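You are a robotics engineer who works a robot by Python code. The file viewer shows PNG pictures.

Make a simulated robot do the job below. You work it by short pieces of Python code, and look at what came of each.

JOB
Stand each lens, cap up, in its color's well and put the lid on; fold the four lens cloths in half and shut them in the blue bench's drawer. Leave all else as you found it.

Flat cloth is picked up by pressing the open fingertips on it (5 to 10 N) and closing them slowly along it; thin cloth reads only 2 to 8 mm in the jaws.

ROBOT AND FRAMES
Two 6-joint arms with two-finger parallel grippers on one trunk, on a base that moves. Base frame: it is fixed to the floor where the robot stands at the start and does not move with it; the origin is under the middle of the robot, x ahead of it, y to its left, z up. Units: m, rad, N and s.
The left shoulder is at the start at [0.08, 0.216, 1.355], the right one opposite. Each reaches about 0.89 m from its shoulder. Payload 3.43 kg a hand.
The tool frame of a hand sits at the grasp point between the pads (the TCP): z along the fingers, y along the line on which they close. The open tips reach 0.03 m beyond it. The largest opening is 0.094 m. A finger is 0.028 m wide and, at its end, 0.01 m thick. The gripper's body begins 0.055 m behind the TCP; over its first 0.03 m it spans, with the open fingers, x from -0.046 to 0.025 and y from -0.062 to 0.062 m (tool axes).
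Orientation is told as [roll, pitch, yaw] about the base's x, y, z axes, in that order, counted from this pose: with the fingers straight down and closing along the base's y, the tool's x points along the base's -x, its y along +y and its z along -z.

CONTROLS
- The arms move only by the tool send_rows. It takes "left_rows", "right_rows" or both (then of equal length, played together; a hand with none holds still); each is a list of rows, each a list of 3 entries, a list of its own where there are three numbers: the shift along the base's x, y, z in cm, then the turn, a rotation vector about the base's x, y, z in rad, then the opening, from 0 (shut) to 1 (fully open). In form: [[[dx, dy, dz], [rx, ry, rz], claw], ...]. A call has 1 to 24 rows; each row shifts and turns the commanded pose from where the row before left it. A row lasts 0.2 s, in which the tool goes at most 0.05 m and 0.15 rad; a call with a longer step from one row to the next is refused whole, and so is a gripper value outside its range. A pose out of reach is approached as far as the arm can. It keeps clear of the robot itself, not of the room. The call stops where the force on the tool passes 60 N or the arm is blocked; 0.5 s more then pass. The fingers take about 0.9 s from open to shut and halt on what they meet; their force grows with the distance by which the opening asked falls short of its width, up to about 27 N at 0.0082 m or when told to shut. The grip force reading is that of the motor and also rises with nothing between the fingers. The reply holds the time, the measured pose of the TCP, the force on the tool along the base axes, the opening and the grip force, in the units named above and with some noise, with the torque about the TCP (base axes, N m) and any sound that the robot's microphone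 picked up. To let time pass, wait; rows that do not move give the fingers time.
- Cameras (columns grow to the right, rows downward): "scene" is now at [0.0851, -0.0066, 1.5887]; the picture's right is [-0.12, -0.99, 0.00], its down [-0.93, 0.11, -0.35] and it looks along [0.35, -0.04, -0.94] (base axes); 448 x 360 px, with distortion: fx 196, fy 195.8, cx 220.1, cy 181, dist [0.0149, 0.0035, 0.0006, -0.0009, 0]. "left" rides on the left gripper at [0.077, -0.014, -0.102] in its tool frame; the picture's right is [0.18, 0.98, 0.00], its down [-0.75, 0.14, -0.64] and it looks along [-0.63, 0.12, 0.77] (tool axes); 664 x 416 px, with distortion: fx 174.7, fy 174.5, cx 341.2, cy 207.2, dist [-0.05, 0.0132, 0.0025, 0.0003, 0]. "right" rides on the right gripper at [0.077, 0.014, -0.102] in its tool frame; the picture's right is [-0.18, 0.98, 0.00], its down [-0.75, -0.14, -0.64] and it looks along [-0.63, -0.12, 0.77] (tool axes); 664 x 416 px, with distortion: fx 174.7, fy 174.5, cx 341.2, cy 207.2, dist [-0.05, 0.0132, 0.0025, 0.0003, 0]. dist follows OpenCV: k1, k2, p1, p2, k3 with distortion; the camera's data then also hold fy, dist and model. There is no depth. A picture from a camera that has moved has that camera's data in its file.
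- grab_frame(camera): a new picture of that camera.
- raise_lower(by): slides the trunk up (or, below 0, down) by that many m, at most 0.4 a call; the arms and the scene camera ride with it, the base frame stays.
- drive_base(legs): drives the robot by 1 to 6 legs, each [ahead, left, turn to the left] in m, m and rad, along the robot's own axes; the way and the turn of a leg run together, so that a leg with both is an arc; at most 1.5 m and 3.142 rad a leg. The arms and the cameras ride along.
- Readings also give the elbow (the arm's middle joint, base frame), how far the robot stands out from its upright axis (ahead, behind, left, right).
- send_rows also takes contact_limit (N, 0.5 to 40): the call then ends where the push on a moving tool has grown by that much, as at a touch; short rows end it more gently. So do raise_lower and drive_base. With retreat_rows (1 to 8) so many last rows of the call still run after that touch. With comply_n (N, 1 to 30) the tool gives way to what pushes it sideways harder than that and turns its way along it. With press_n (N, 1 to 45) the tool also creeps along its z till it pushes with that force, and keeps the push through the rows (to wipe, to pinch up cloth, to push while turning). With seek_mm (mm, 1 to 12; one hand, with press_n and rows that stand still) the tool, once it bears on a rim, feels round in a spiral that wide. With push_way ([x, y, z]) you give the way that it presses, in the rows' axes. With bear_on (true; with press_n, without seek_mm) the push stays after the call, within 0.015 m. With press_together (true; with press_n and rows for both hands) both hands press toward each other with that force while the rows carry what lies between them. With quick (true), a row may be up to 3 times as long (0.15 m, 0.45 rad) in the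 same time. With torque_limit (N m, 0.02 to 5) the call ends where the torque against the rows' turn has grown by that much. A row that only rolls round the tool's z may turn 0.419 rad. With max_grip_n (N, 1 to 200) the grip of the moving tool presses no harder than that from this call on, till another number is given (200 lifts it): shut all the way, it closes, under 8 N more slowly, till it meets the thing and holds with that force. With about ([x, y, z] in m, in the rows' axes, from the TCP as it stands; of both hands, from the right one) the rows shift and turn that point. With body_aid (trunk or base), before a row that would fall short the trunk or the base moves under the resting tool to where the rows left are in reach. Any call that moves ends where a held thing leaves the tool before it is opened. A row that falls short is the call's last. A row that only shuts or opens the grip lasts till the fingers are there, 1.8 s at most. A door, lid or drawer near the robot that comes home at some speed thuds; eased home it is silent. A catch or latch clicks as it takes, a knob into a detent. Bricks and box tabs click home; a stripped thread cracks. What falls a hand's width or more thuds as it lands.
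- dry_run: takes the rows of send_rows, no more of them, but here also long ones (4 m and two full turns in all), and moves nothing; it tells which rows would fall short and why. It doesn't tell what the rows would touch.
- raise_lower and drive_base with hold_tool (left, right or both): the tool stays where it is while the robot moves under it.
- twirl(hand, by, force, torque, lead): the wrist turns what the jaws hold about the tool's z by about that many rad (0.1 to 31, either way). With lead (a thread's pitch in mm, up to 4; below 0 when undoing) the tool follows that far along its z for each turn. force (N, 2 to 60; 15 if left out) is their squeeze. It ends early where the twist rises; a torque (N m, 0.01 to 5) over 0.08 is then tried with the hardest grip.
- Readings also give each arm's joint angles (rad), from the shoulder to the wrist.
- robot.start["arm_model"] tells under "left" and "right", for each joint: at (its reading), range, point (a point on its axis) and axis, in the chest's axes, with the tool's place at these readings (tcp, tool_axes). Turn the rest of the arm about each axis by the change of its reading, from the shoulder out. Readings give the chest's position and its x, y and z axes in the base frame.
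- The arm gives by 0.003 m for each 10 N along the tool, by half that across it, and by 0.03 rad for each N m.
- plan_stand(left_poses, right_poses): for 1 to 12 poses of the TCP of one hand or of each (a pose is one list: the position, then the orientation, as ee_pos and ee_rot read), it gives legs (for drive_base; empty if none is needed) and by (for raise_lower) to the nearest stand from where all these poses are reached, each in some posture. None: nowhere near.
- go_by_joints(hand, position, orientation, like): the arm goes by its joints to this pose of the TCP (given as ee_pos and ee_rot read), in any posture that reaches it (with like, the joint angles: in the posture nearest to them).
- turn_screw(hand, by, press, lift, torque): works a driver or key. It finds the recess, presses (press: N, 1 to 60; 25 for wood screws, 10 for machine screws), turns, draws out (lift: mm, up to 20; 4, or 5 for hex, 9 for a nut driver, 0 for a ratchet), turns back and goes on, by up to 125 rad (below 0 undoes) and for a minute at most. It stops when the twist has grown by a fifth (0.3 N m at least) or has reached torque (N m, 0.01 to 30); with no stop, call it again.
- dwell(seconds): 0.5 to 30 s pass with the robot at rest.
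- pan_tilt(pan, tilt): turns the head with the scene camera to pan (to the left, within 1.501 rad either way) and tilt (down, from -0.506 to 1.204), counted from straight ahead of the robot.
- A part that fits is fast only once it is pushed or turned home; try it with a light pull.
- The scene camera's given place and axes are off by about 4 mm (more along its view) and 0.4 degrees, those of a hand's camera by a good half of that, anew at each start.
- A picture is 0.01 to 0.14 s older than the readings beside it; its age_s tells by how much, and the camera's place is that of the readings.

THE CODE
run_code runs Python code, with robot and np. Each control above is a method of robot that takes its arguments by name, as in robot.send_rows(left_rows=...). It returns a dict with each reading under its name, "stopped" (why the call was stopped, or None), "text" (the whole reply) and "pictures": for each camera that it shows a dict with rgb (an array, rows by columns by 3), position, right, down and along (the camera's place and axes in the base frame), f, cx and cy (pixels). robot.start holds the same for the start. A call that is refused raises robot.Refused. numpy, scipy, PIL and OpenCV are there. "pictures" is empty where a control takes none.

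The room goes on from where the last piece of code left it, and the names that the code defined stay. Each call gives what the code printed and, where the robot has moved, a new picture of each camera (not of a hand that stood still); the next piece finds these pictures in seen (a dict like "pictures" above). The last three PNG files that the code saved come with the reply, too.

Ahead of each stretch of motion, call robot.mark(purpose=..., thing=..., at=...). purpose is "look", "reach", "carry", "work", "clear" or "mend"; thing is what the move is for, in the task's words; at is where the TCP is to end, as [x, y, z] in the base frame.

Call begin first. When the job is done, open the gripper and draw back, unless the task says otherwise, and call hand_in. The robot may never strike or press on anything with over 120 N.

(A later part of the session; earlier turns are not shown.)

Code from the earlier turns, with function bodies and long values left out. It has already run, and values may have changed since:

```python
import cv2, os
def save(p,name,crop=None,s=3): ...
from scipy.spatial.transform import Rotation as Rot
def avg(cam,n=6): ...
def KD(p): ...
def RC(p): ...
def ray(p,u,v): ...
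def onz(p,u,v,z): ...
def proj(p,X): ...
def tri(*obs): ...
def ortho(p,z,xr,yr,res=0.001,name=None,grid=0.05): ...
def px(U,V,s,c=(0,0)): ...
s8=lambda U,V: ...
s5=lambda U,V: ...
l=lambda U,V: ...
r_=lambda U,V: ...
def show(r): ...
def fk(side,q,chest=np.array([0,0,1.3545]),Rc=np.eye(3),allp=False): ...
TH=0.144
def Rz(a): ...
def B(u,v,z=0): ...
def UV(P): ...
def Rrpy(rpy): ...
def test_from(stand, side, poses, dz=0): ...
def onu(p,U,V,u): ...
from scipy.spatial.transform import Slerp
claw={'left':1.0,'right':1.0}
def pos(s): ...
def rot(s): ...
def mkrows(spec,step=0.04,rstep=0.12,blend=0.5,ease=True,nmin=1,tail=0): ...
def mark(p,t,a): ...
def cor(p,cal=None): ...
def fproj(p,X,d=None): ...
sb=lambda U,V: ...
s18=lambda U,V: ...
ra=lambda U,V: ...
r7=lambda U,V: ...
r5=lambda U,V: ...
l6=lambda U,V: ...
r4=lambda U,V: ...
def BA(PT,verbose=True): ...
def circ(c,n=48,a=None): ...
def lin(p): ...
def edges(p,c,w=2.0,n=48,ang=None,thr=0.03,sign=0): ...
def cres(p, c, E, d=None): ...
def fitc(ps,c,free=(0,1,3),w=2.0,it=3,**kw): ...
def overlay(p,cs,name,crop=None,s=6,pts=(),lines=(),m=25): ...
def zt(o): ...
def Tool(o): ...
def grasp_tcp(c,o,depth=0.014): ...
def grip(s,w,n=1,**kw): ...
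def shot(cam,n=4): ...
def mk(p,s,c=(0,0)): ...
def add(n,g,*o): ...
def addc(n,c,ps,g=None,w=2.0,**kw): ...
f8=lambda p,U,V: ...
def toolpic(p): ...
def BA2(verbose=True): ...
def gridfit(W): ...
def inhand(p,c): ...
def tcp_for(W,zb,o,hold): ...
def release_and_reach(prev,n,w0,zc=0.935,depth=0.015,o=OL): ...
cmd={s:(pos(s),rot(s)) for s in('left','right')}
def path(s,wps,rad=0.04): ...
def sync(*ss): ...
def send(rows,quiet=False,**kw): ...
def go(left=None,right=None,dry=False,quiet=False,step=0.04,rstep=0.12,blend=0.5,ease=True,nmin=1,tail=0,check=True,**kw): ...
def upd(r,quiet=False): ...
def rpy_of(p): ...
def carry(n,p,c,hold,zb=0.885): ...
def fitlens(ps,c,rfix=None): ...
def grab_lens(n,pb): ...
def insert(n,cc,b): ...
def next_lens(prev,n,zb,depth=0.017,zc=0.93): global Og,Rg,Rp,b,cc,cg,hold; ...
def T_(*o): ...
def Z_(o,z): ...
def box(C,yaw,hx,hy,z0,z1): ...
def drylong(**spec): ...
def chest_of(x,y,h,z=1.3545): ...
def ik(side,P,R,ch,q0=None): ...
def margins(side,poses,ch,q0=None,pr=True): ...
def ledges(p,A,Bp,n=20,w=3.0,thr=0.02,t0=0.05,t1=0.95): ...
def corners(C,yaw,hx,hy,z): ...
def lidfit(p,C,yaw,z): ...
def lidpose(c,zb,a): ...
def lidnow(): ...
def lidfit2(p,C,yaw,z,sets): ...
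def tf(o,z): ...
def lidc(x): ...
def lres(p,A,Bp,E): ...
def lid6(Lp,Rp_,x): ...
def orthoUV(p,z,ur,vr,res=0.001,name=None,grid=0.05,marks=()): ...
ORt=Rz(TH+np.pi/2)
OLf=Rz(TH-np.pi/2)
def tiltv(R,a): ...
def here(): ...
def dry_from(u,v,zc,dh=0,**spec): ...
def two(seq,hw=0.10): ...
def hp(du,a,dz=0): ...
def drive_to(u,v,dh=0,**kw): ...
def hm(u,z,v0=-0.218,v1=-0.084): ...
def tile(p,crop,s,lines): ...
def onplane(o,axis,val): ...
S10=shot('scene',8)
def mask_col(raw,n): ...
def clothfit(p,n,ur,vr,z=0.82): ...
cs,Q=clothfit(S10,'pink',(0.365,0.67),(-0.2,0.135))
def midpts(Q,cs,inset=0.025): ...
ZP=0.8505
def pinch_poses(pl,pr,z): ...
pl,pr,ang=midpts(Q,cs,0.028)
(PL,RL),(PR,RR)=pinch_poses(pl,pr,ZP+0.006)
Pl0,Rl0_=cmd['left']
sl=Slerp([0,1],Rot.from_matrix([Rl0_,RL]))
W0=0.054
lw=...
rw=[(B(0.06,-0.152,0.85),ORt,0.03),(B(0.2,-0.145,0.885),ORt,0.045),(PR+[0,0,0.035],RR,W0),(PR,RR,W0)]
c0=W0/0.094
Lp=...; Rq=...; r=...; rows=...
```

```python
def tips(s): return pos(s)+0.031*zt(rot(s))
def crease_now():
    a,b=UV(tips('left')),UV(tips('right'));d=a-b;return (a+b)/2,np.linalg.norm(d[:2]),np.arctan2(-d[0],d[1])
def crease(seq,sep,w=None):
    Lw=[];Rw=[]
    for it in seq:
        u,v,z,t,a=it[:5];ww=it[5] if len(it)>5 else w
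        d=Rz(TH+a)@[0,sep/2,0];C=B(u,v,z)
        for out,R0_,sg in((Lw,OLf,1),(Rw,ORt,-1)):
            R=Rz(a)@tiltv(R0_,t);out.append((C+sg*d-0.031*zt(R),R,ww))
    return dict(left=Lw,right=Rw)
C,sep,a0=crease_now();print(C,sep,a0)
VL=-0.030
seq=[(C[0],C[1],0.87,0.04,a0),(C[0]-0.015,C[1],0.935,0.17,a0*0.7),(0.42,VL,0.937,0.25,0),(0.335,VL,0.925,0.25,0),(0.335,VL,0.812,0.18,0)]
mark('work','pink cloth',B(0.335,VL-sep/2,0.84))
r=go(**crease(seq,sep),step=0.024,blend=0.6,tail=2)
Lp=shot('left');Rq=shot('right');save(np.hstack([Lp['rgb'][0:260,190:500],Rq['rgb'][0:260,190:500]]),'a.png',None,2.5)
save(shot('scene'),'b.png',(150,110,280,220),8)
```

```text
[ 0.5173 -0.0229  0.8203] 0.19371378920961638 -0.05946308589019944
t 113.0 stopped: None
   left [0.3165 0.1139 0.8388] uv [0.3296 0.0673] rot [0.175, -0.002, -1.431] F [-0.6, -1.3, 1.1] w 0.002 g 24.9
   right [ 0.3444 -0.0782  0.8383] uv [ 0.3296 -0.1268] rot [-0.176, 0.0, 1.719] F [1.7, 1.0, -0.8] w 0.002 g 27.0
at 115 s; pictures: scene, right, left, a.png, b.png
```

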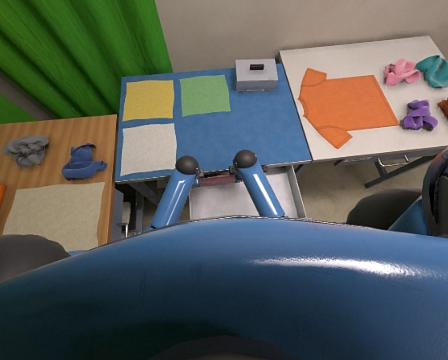

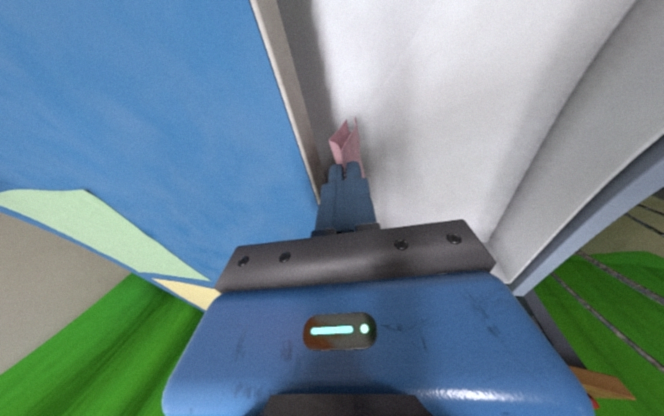

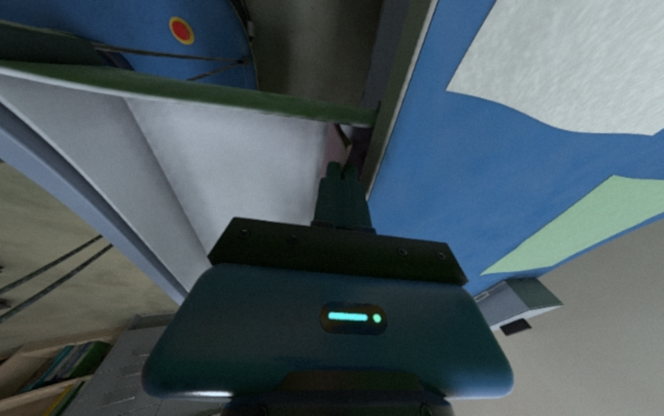

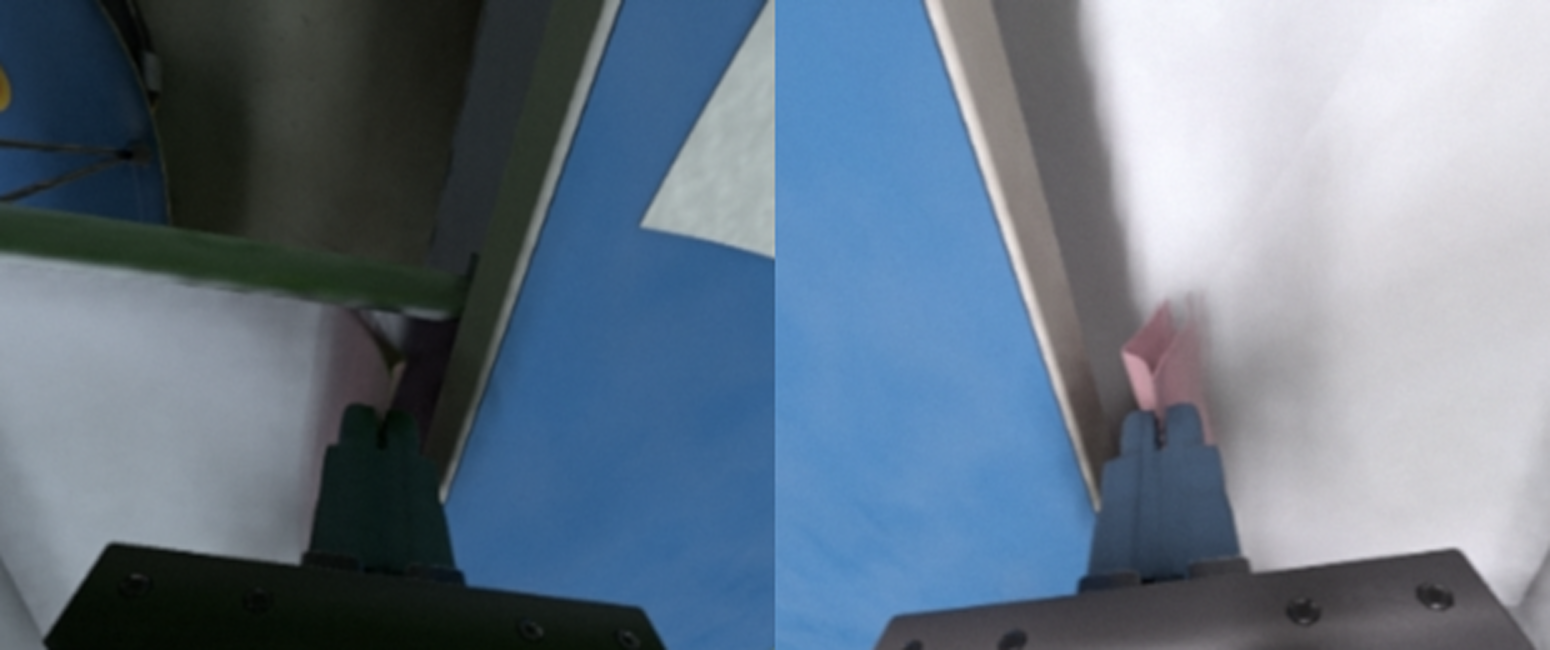

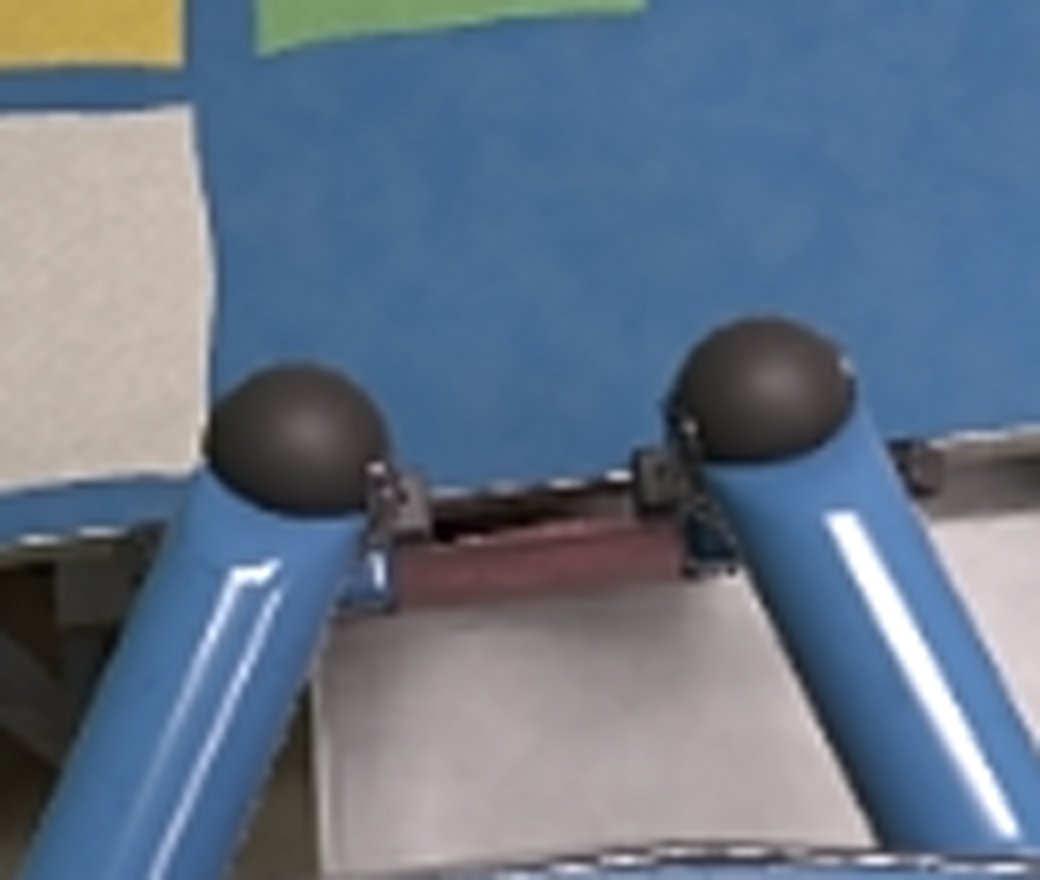

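```python
tp=toolpic(Rq)
for uv in((217,290),(496,266),(165,400),(590,400)):
    o,d=ray(cor(tp),*uv);print(uv,o+d*(0.025-o[0])/d[0])
off=np.array([0,0,0.003])
seq=[(0.338,VL,0.795,0.18,0),(0.322,VL,0.785,0.18,0),(0.30,VL,0.77,0.2,0),(0.26,VL,0.73,0.22,0),(0.232,VL,0.705,0.25,0)]
mark('carry','pink cloth',B(0.225,VL-sep/2,0.735))
r=go(**crease(seq,sep),step=0.012,blend=0.6,tail=1)
print(crease_now())
Lp=shot('left');Rq=shot('right');save(np.hstack([Lp['rgb'][60:260,230:540],Rq['rgb'][60:260,170:480]]),'a.png',None,2.5)
save(shot('scene'),'b.png',(150,130,280,225),8)
```

```text
(217, 290) [ 0.025  -0.0435 -0.0756]
(496, 266) [ 0.025   0.0455 -0.0759]
(165, 400) [ 0.025  -0.0412 -0.1012]
(590, 400) [ 0.025   0.0439 -0.1005]
t 118.8 stopped: None
   left [0.2119 0.0988 0.7315] uv [0.2239 0.0674] rot [0.243, -0.003, -1.431] F [0.4, -1.0, 0.4] w 0.002 g 25.4
   right [ 0.2406 -0.0938  0.7307] uv [ 0.2246 -0.1274] rot [-0.246, -0.007, 1.717] F [1.6, 0.6, -1.4] w 0.002 g 27.0
(array([ 0.2318, -0.0299,  0.701 ]), np.float64(0.1943782582241643), np.float64(0.004396083110605177))
at 119 s; pictures: scene, right, left, a.png, b.png
```

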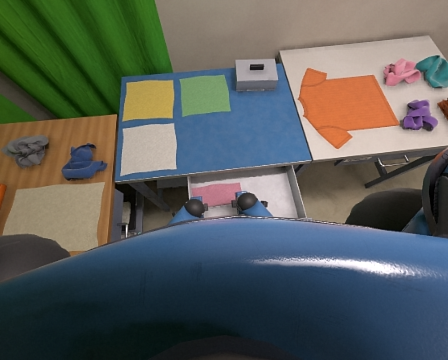

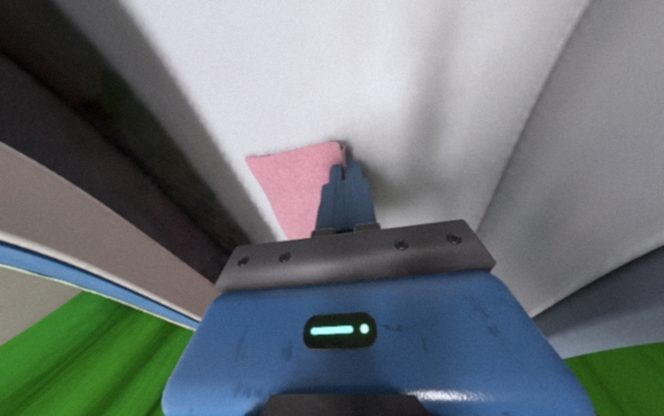

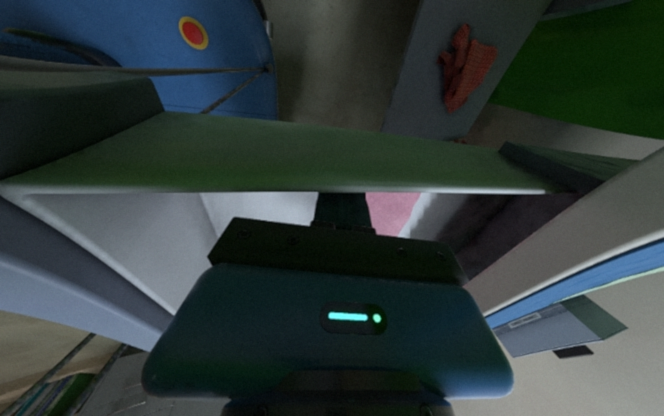

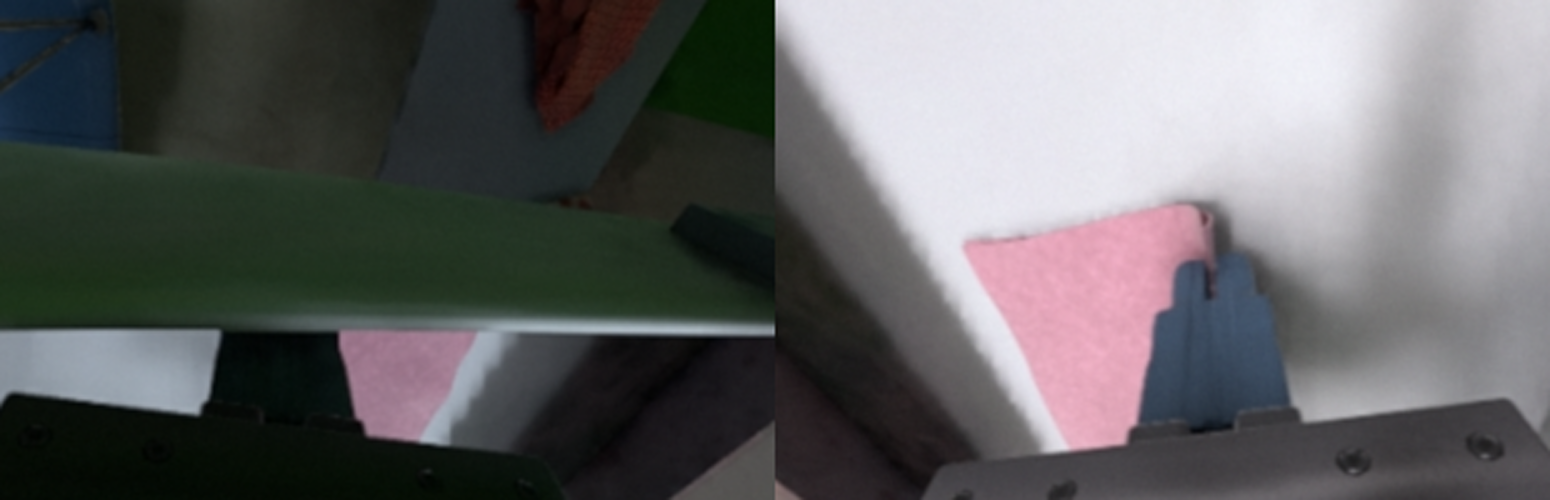

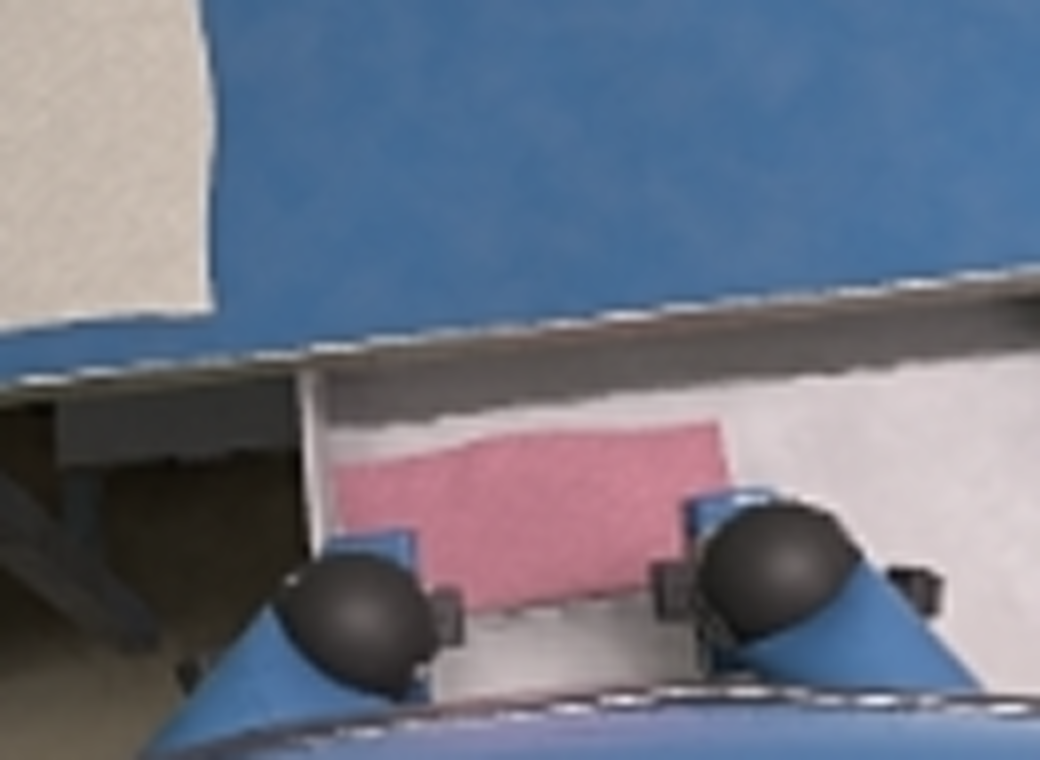

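```python
mark('clear','pink cloth',B(0.23,VL-sep/2,0.86))
grip(['left','right'],0.016)
seq=[(0.224,VL,0.707,0.25,0),(0.208,VL,0.718,0.22,0),(0.205,VL,0.74,0.18,0),(0.24,VL,0.83,0.12,0)]
r=go(**crease(seq,sep,0.016),step=0.016,blend=0.4)
Lp=shot('left');Rq=shot('right');Sx=shot('scene',8)
orthoUV(Rq,0.694,(0.08,0.4),(-0.25,0.13),0.0005,'a.png');orthoUV(Sx,0.694,(0.08,0.4),(-0.25,0.13),0.0005,'b.png');save(Rq,'c.png',(230,60,430,240),5)
```

```text
t 119.3 stopped: None
   left [0.213  0.0989 0.7312] uv [0.225  0.0673] rot [0.243, -0.003, -1.431] F [-0.1, 0.0, 0.5] w 0.016 g 0.1
   right [ 0.2406 -0.0936  0.7304] uv [ 0.2247 -0.1272] rot [-0.244, 0.002, 1.717] F [1.7, -1.2, -1.8] w 0.016 g 0.1
t 122.4 stopped: None
   left [0.2242 0.1005 0.857 ] uv [0.2363 0.0673] rot [0.117, -0.004, -1.431] F [-0.1, 1.0, -0.7] w 0.016 g 0.1
   right [ 0.2528 -0.0924  0.8564] uv [ 0.2369 -0.1277] rot [-0.115, -0.005, 1.719] F [2.3, -2.6, -3.2] w 0.016 g 0.1
at 122 s; pictures: scene, right, left, a.png, b.png, c.png
```

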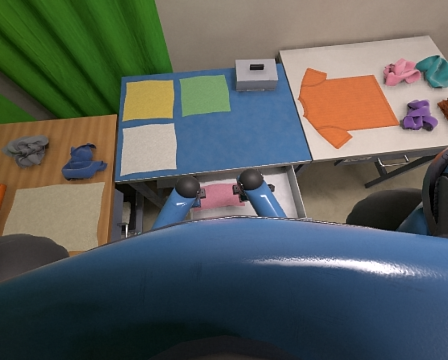

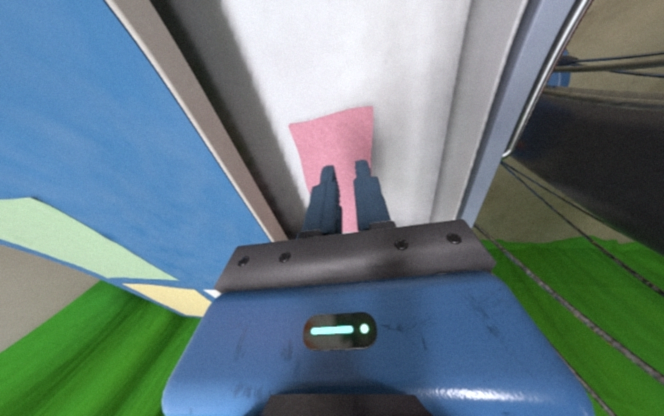

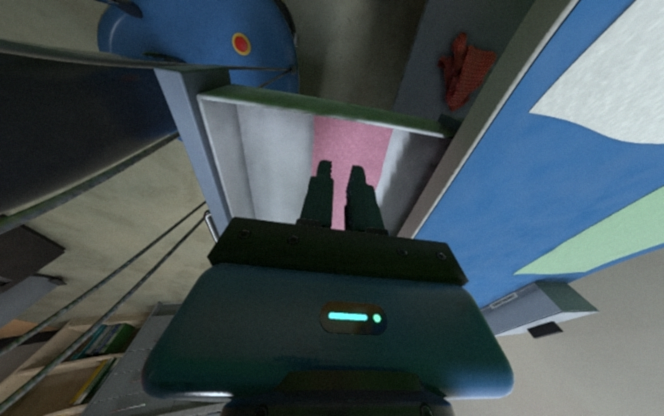

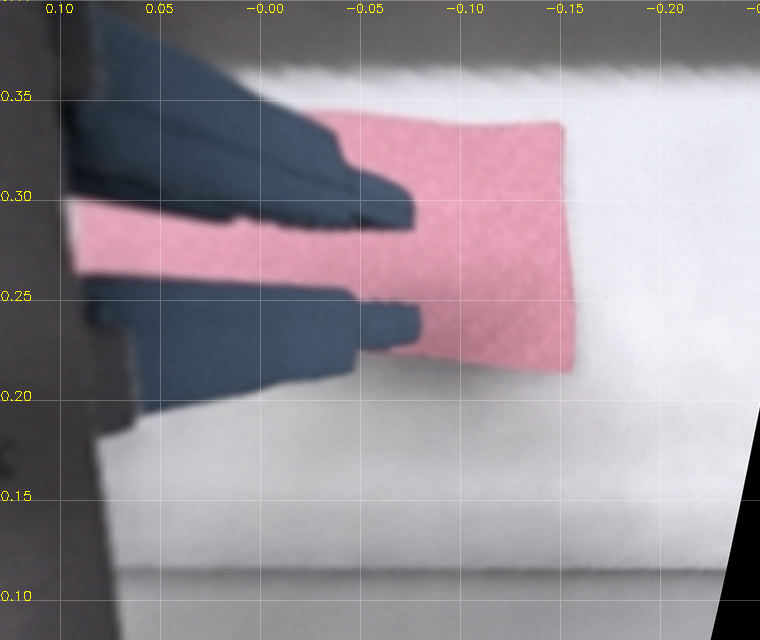

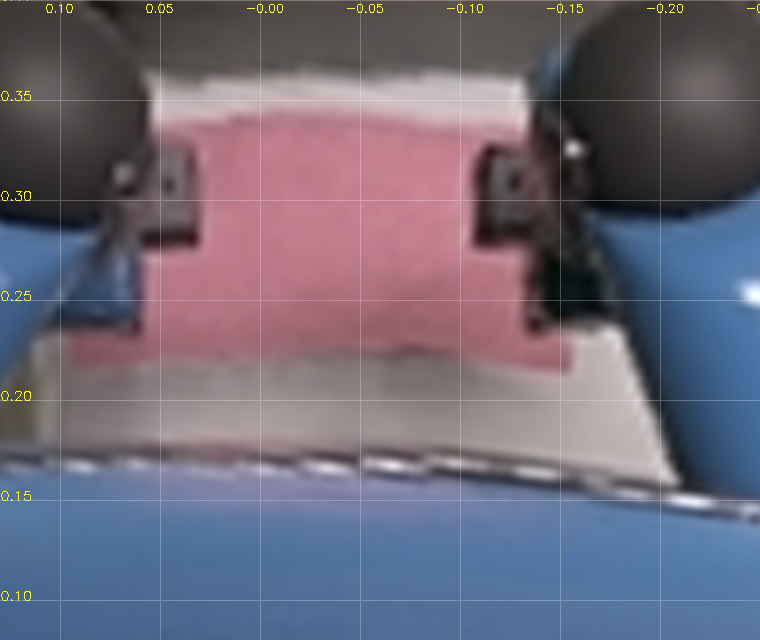

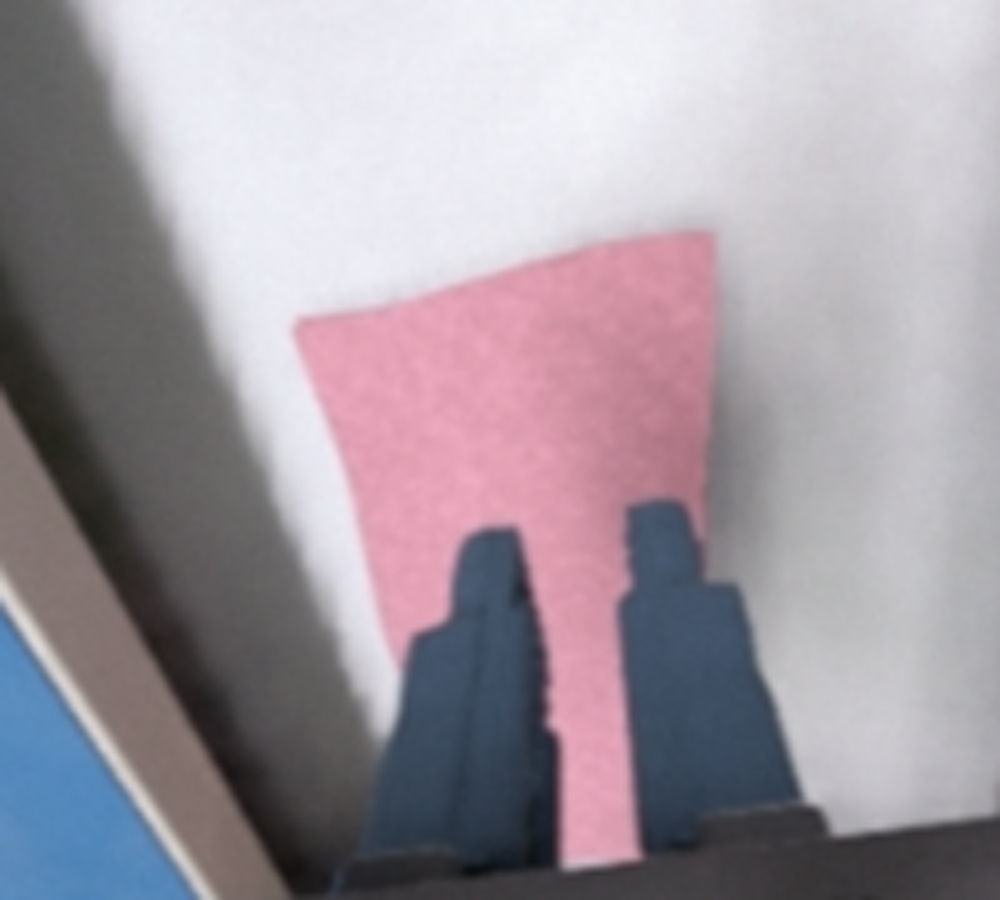

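```python
cs,Q=clothfit(Sx,'white',(0.372,0.665),(0.12,0.41));pl,pr,ang=midpts(Q,cs,0.028);print(pl,pr,ang)
Cw=(pl+pr)/2;sepw=np.linalg.norm(pl-pr);aw=np.arctan2(-(pl-pr)[0],(pl-pr)[1])
def lay_seq(v,u0=0.338,dz=0.0): return [(u0,v,0.795+dz,0.18,0),(u0-0.016,v,0.785+dz,0.18,0),(u0-0.038,v,0.77+dz,0.2,0),(u0-0.078,v,0.73+dz,0.2,0),(u0-0.106,v,0.705+dz,0.2,0)]
seqw=[(Cw[0],Cw[1],0.85,0,aw),(Cw[0],Cw[1],0.817,0,aw),(Cw[0]-0.015,Cw[1],0.93,0.2,aw),(0.42,0.12,0.932,0.3,0),(0.33,VL,0.925,0.3,0)]+lay_seq(VL,0.325,0.003)+[(0.195,VL,0.72,0.17,0),(0.23,VL,0.83,0.1,0)]
for u in(-0.08,-0.05):
  for v in(0.05,0.08,0.11):
    for dh in(0,0.15):
      for zc in(1.405,1.37):
        t=dry_from(u,v,zc,dh,**crease(seqw,sepw))
        print(u,v,dh,zc,' | '.join(l[:5]+l[28:105] for l in t.split('\n')) if 'every' not in t else 'OK')
```

```text
white {'NL': [0.39, 0.394], 'NR': [0.392, 0.148], 'FR': [0.64, 0.148], 'FL': [0.639, 0.393]} area 0.0627
  length 0.250025882977203
  length 0.25203806537757345
[0.516  0.3661] [0.518  0.1669] 0.006109903602821122
-0.08 0.05 0 1.405 right row 1, 2 (row 1: the arm is stretched; short by 0.013 m and 0.0 rad; another
-0.08 0.05 0 1.37 right row 2 (row 2: the arm is stretched; short by 0.021 m and 0.0 rad; another po
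-0.08 0.05 0.15 1.405 OK
-0.08 0.05 0.15 1.37 OK
-0.08 0.08 0 1.405 right row 2 (row 2: the arm is stretched; short by 0.027 m and 0.0 rad; another po
-0.08 0.08 0 1.37 OK
-0.08 0.08 0.15 1.405 OK
-0.08 0.08 0.15 1.37 OK
-0.08 0.11 0 1.405 OK
-0.08 0.11 0 1.37 OK
-0.08 0.11 0.15 1.405 left row 10, 11, 12 (row 10: the arm would meet the robot's body; short by 0.007 m | right row 9, 10, 11, 12 (row 9: the arm would meet the robot's body; short by 0.01
-0.08 0.11 0.15 1.37 left row 10, 11, 12 (row 10: the arm would meet the robot's body; short by 0.007 m | right row 9, 10, 11, 12 (row 9: the arm would meet the robot's body; short by 0.02
-0.05 0.05 0 1.405 right row 2 (row 2: the arm is stretched; short by 0.011 m and 0.0 rad; another po
-0.05 0.05 0 1.37 OK
-0.05 0.05 0.15 1.405 OK
-0.05 0.05 0.15 1.37 OK
-0.05 0.08 0 1.405 OK
-0.05 0.08 0 1.37 OK
-0.05 0.08 0.15 1.405 left row 11 (row 11: the arm would meet the robot's body; short by 0.02 m and 0.01
-0.05 0.08 0.15 1.37 left row 11 (row 11: the arm would meet the robot's body; short by 0.02 m and 0.01 | right row 11 (row 11: the arm would meet the robot's body; short by 0.011 m and 0.
-0.05 0.11 0 1.405 left row 11 (row 11: the arm would meet the robot's body; short by 0.012 m and 0.0
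-0.05 0.11 0 1.37 left row 11 (row 11: the arm would meet the robot's body; short by 0.012 m and 0.0
-0.05 0.11 0.15 1.405 left row 9, 10, 11, 12 (row 9: the arm would meet the robot's body; short by 0.009 | right row 8, 9, 10, 11, 12 (row 8: the arm would meet the robot's body; short by 0
-0.05 0.11 0.15 1.37 left row 9, 10, 11, 12 (row 9: the arm would meet the robot's body; short by 0.009 | right row 8, 9, 10, 11, 12 (row 8: the arm would meet the robot's body; short by 0
at 122 s; pictures: scene
```

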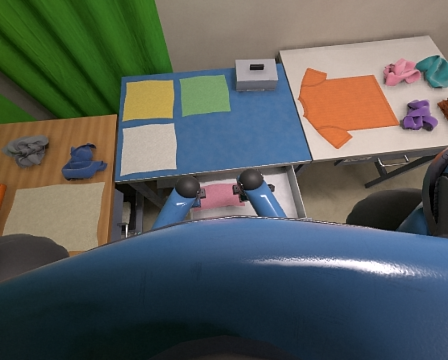

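```python
print(dry_from(-0.055,0.075,1.405,0.08,**crease(seqw,sepw)))
ch=(B(-0.055,0.075,1.4047),Rz(TH+0.08));sq=crease(seqw[1:2],sepw)
margins('left',sq['left'],ch);margins('right',sq['right'],ch)
mark('reach','white cloth',B(pr[0],pr[1],ZP))
drive_to(-0.055,0.075,0.08)
def reach_pinch(pl,pr,via=True):
    C=(pl+pr)/2;sp=np.linalg.norm(pl-pr);a=np.arctan2(-(pl-pr)[0],(pl-pr)[1]);C0,_,a0=crease_now()
    seq=[(C[0]-0.01,C[1],0.86,0.03,a,W0),(C[0],C[1],ZP-0.031+0.006,0,a,W0)]
    if via: seq=[(C0[0]+0.05,C0[1]+0.2*(C[1]-C0[1]),0.868,0.12,a0*0.7,0.03)]+seq
    r=go(**crease(seq,sp),step=0.04,blend=0.4);return r
reach_pinch(pl,pr)
Lp=shot('left');Rq=shot('right')
a=orthoUV(Lp,0.82,(0.35,0.7),(0.25,0.45),0.0005,'a.png',marks=[pl,pr]);orthoUV(Rq,0.82,(0.35,0.7),(0.1,0.3),0.0005,'b.png',marks=[pl,pr]);
```

```text
every row is in reach
[0.516 0.366 0.848] [ 0.06  0.47  0.    1.07 -0.   -1.54 -1.7 ] err 0.000 margin 0.46 j5
[0.518 0.167 0.848] [-0.48  0.68  0.    0.7   0.   -1.39 -1.02] err 0.000 margin 0.62 j5
base [-0.0538  0.0775  1.4047] dh 0.07720712161042206 stopped None t 124.1
t 126.7 stopped: None
   left [0.4581 0.4345 0.8573] uv [0.5157 0.3643] rot [0.0, 0.0, -1.419] F [-0.4, -0.9, 0.9] w 0.0526 g 0.1
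   right [0.4888 0.2376 0.857 ] uv [0.5178 0.165 ] rot [-0.002, 0.002, 1.726] F [1.3, 0.3, -2.5] w 0.0523 g 0.1
at 127 s; pictures: scene, right, left, a.png, b.png
```

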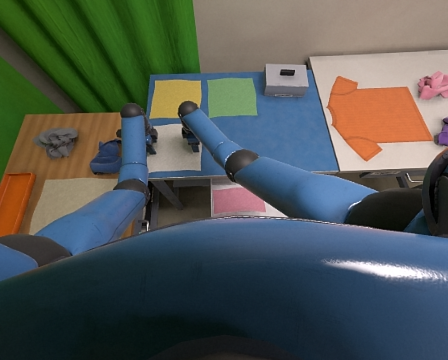

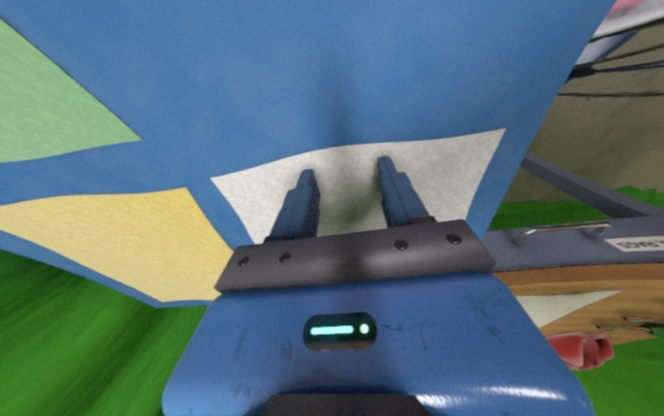

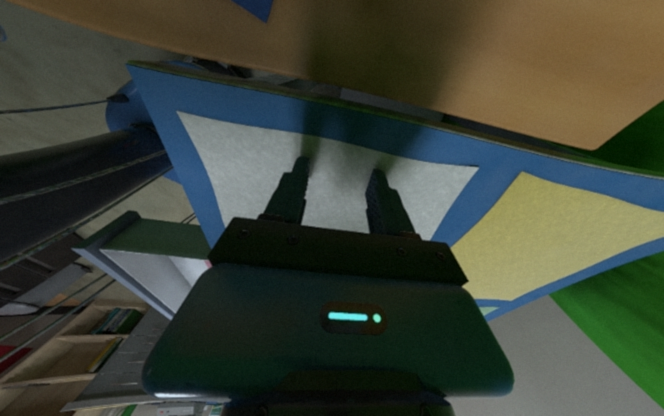

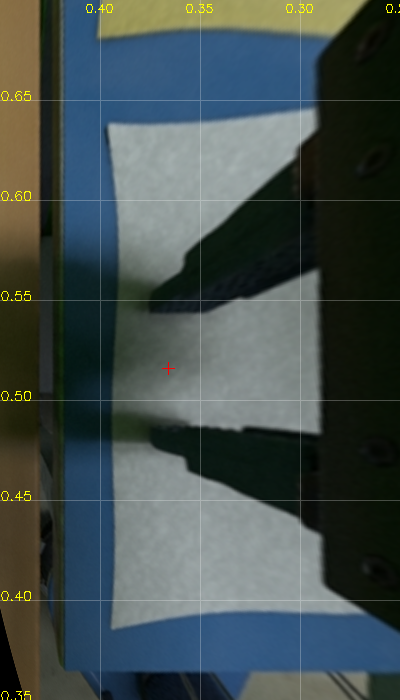

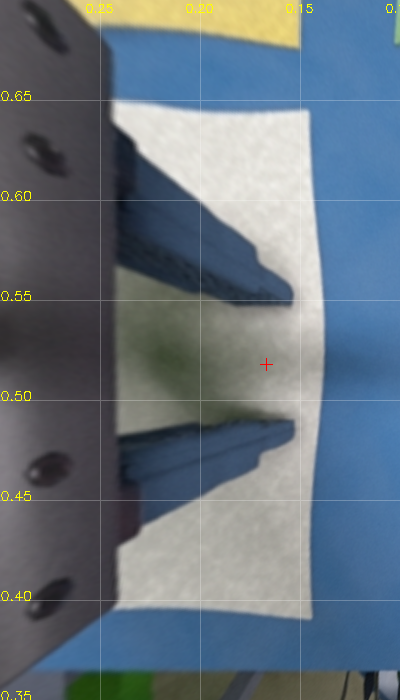

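```python
def pinch(name):
    c0=claw['right'];mark('work',name+' cloth',pos('right')-[0,0,0.006])
    rows=[[[0,0,-0.25],[0,0,0],c0]]*2+[[[0,0,0],[0,0,0],c0]]*2
    r=send(dict(left_rows=rows,right_rows=rows),press_n=7)
    if min(r['left_ft_force'][2],r['right_ft_force'][2])<3.5 or max(pos('left')[2],pos('right')[2])>0.8535: print('no touch');return False
    rows=[[[0,0,0],[0,0,0],float(c)] for c in np.linspace(c0,0,10)[1:]]+[[[0,0,0],[0,0,0],0]]*1
    r=send(dict(left_rows=rows,right_rows=rows),press_n=7)
    Lp=shot('left');Rq=shot('right');save(np.hstack([Lp['rgb'][60:260,150:520],Rq['rgb'][60:260,170:540]]),'a.png',None,2)
    return min(r['left_width'],r['right_width'])>0.0012
if pinch('white'):
    for s in('left','right'): cmd[s]=(cmd[s][0]-[0,0,0.003],cmd[s][1])
    C,sep,a0=crease_now();print(C,sep,a0)
    seq=[(C[0],C[1],0.87,0.05,a0),(C[0]-0.015,C[1]-0.01,0.932,0.2,a0*0.7),(0.42,0.12,0.934,0.3,0),(0.325,VL,0.928,0.3,0),(0.325,VL,0.812,0.18,0)]
    mark('work','white cloth',B(0.325,VL-sep/2,0.84))
    r=go(**crease(seq,sep),step=0.027,blend=0.6,tail=2)
    Lp=shot('left');Rq=shot('right');save(np.hstack([Lp['rgb'][0:260,190:500],Rq['rgb'][0:260,190:500]]),'b.png',None,2.5)
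```

```text
t 127.7 stopped: None
   left [0.4579 0.4343 0.8514] uv [0.5155 0.3641] rot [0.002, 0.002, -1.419] F [-1.5, -0.2, 7.5] w 0.0526 g 0.0
   right [0.4884 0.2377 0.8514] uv [0.5175 0.1652] rot [-0.002, 0.002, 1.728] F [0.8, 0.3, 6.0] w 0.0523 g 0.0
t 131.9 stopped: None
   left [0.4581 0.4337 0.8512] uv [0.5156 0.3635] rot [0.002, 0.005, -1.419] F [-1.8, -0.5, 8.6] w 0.002 g 27.3
   right [0.4876 0.2376 0.8514] uv [0.5166 0.1652] rot [-0.007, -0.005, 1.726] F [-2.5, 1.6, 5.8] w 0.002 g 23.4
[0.5163 0.2645 0.8203] 0.1983054216697737 0.00609276770326652
t 137.2 stopped: None
   left [0.3062 0.1147 0.8418] uv [0.3195 0.0696] rot [0.178, 0.0, -1.424] F [-0.3, -0.5, 0.0] w 0.002 g 26.8
   right [ 0.3355 -0.0819  0.8415] uv [ 0.3203 -0.1292] rot [-0.171, 0.0, 1.716] F [0.2, 0.8, -1.0] w 0.002 g 23.4
at 137 s; pictures: scene, right, left, a.png, b.png
```

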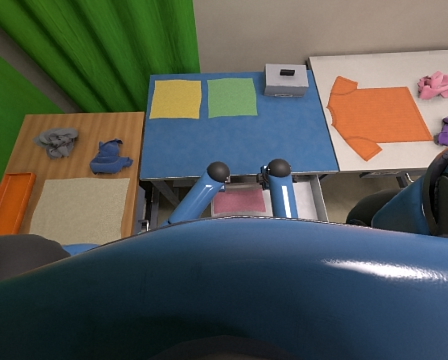

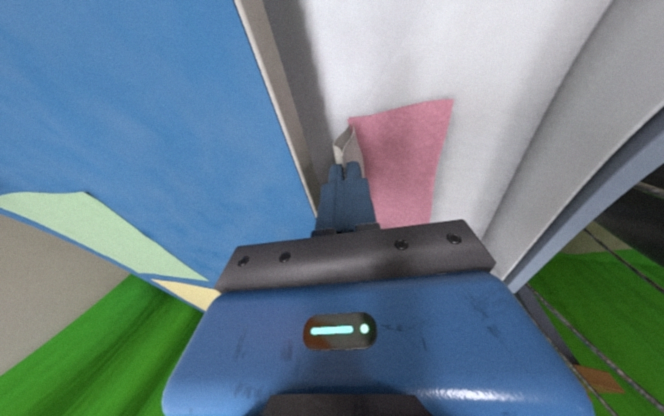

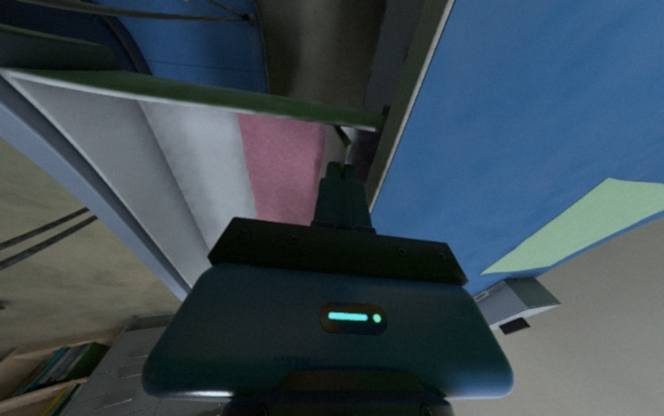

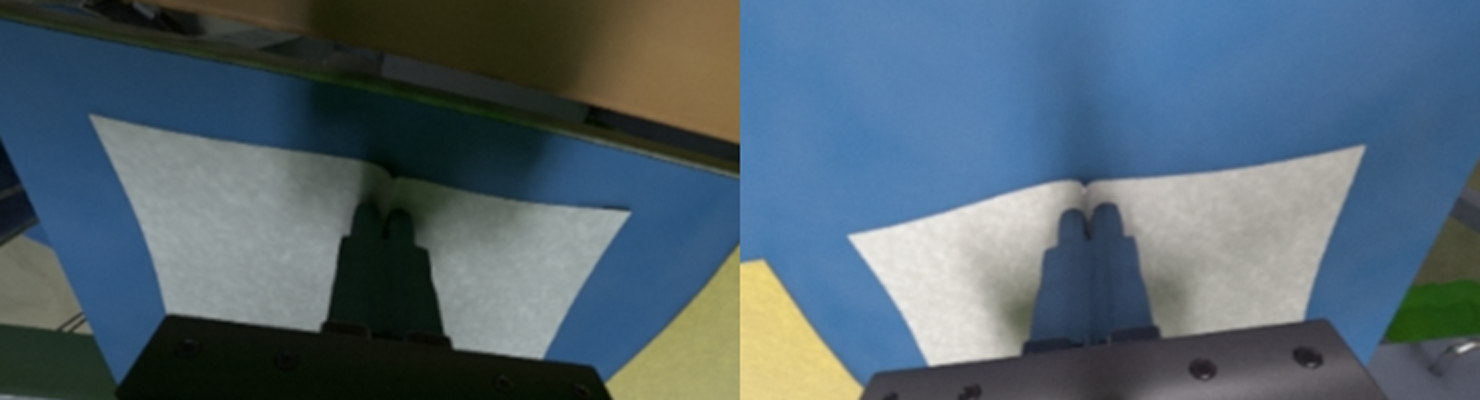

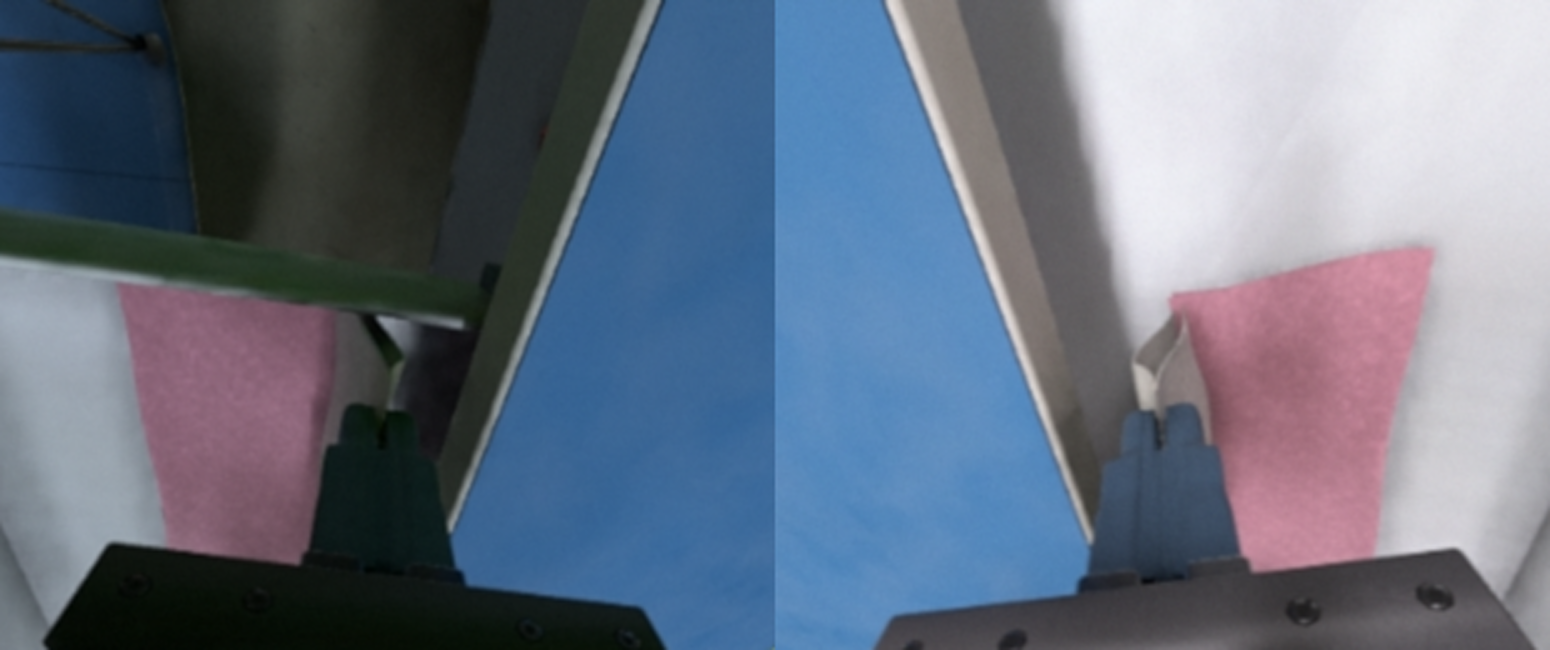

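```python
mark('carry','white cloth',B(0.215,VL-sep/2,0.735))
r=go(**crease(lay_seq(VL,0.326,0.0),sep),step=0.012,blend=0.6,tail=1)
print(crease_now())
Lp=shot('left');Rq=shot('right');save(np.hstack([Lp['rgb'][60:260,230:540],Rq['rgb'][60:260,170:480]]),'a.png',None,2.5)
save(shot('scene'),'b.png',(190,150,320,225),8)
```

```text
t 140.8 stopped: None
   left [0.2011 0.1    0.7348] uv [0.2134 0.0701] rot [0.195, 0.0, -1.424] F [1.0, -1.9, 0.7] w 0.002 g 27.0
   right [ 0.2301 -0.0971  0.7346] uv [ 0.2138 -0.1291] rot [-0.192, -0.002, 1.716] F [0.1, 1.0, 0.7] w 0.002 g 23.7
(array([ 0.2195, -0.0295,  0.7043]), np.float64(0.19917065829427877), np.float64(0.0016273325081567714))
at 141 s; pictures: scene, right, left, a.png, b.png
```

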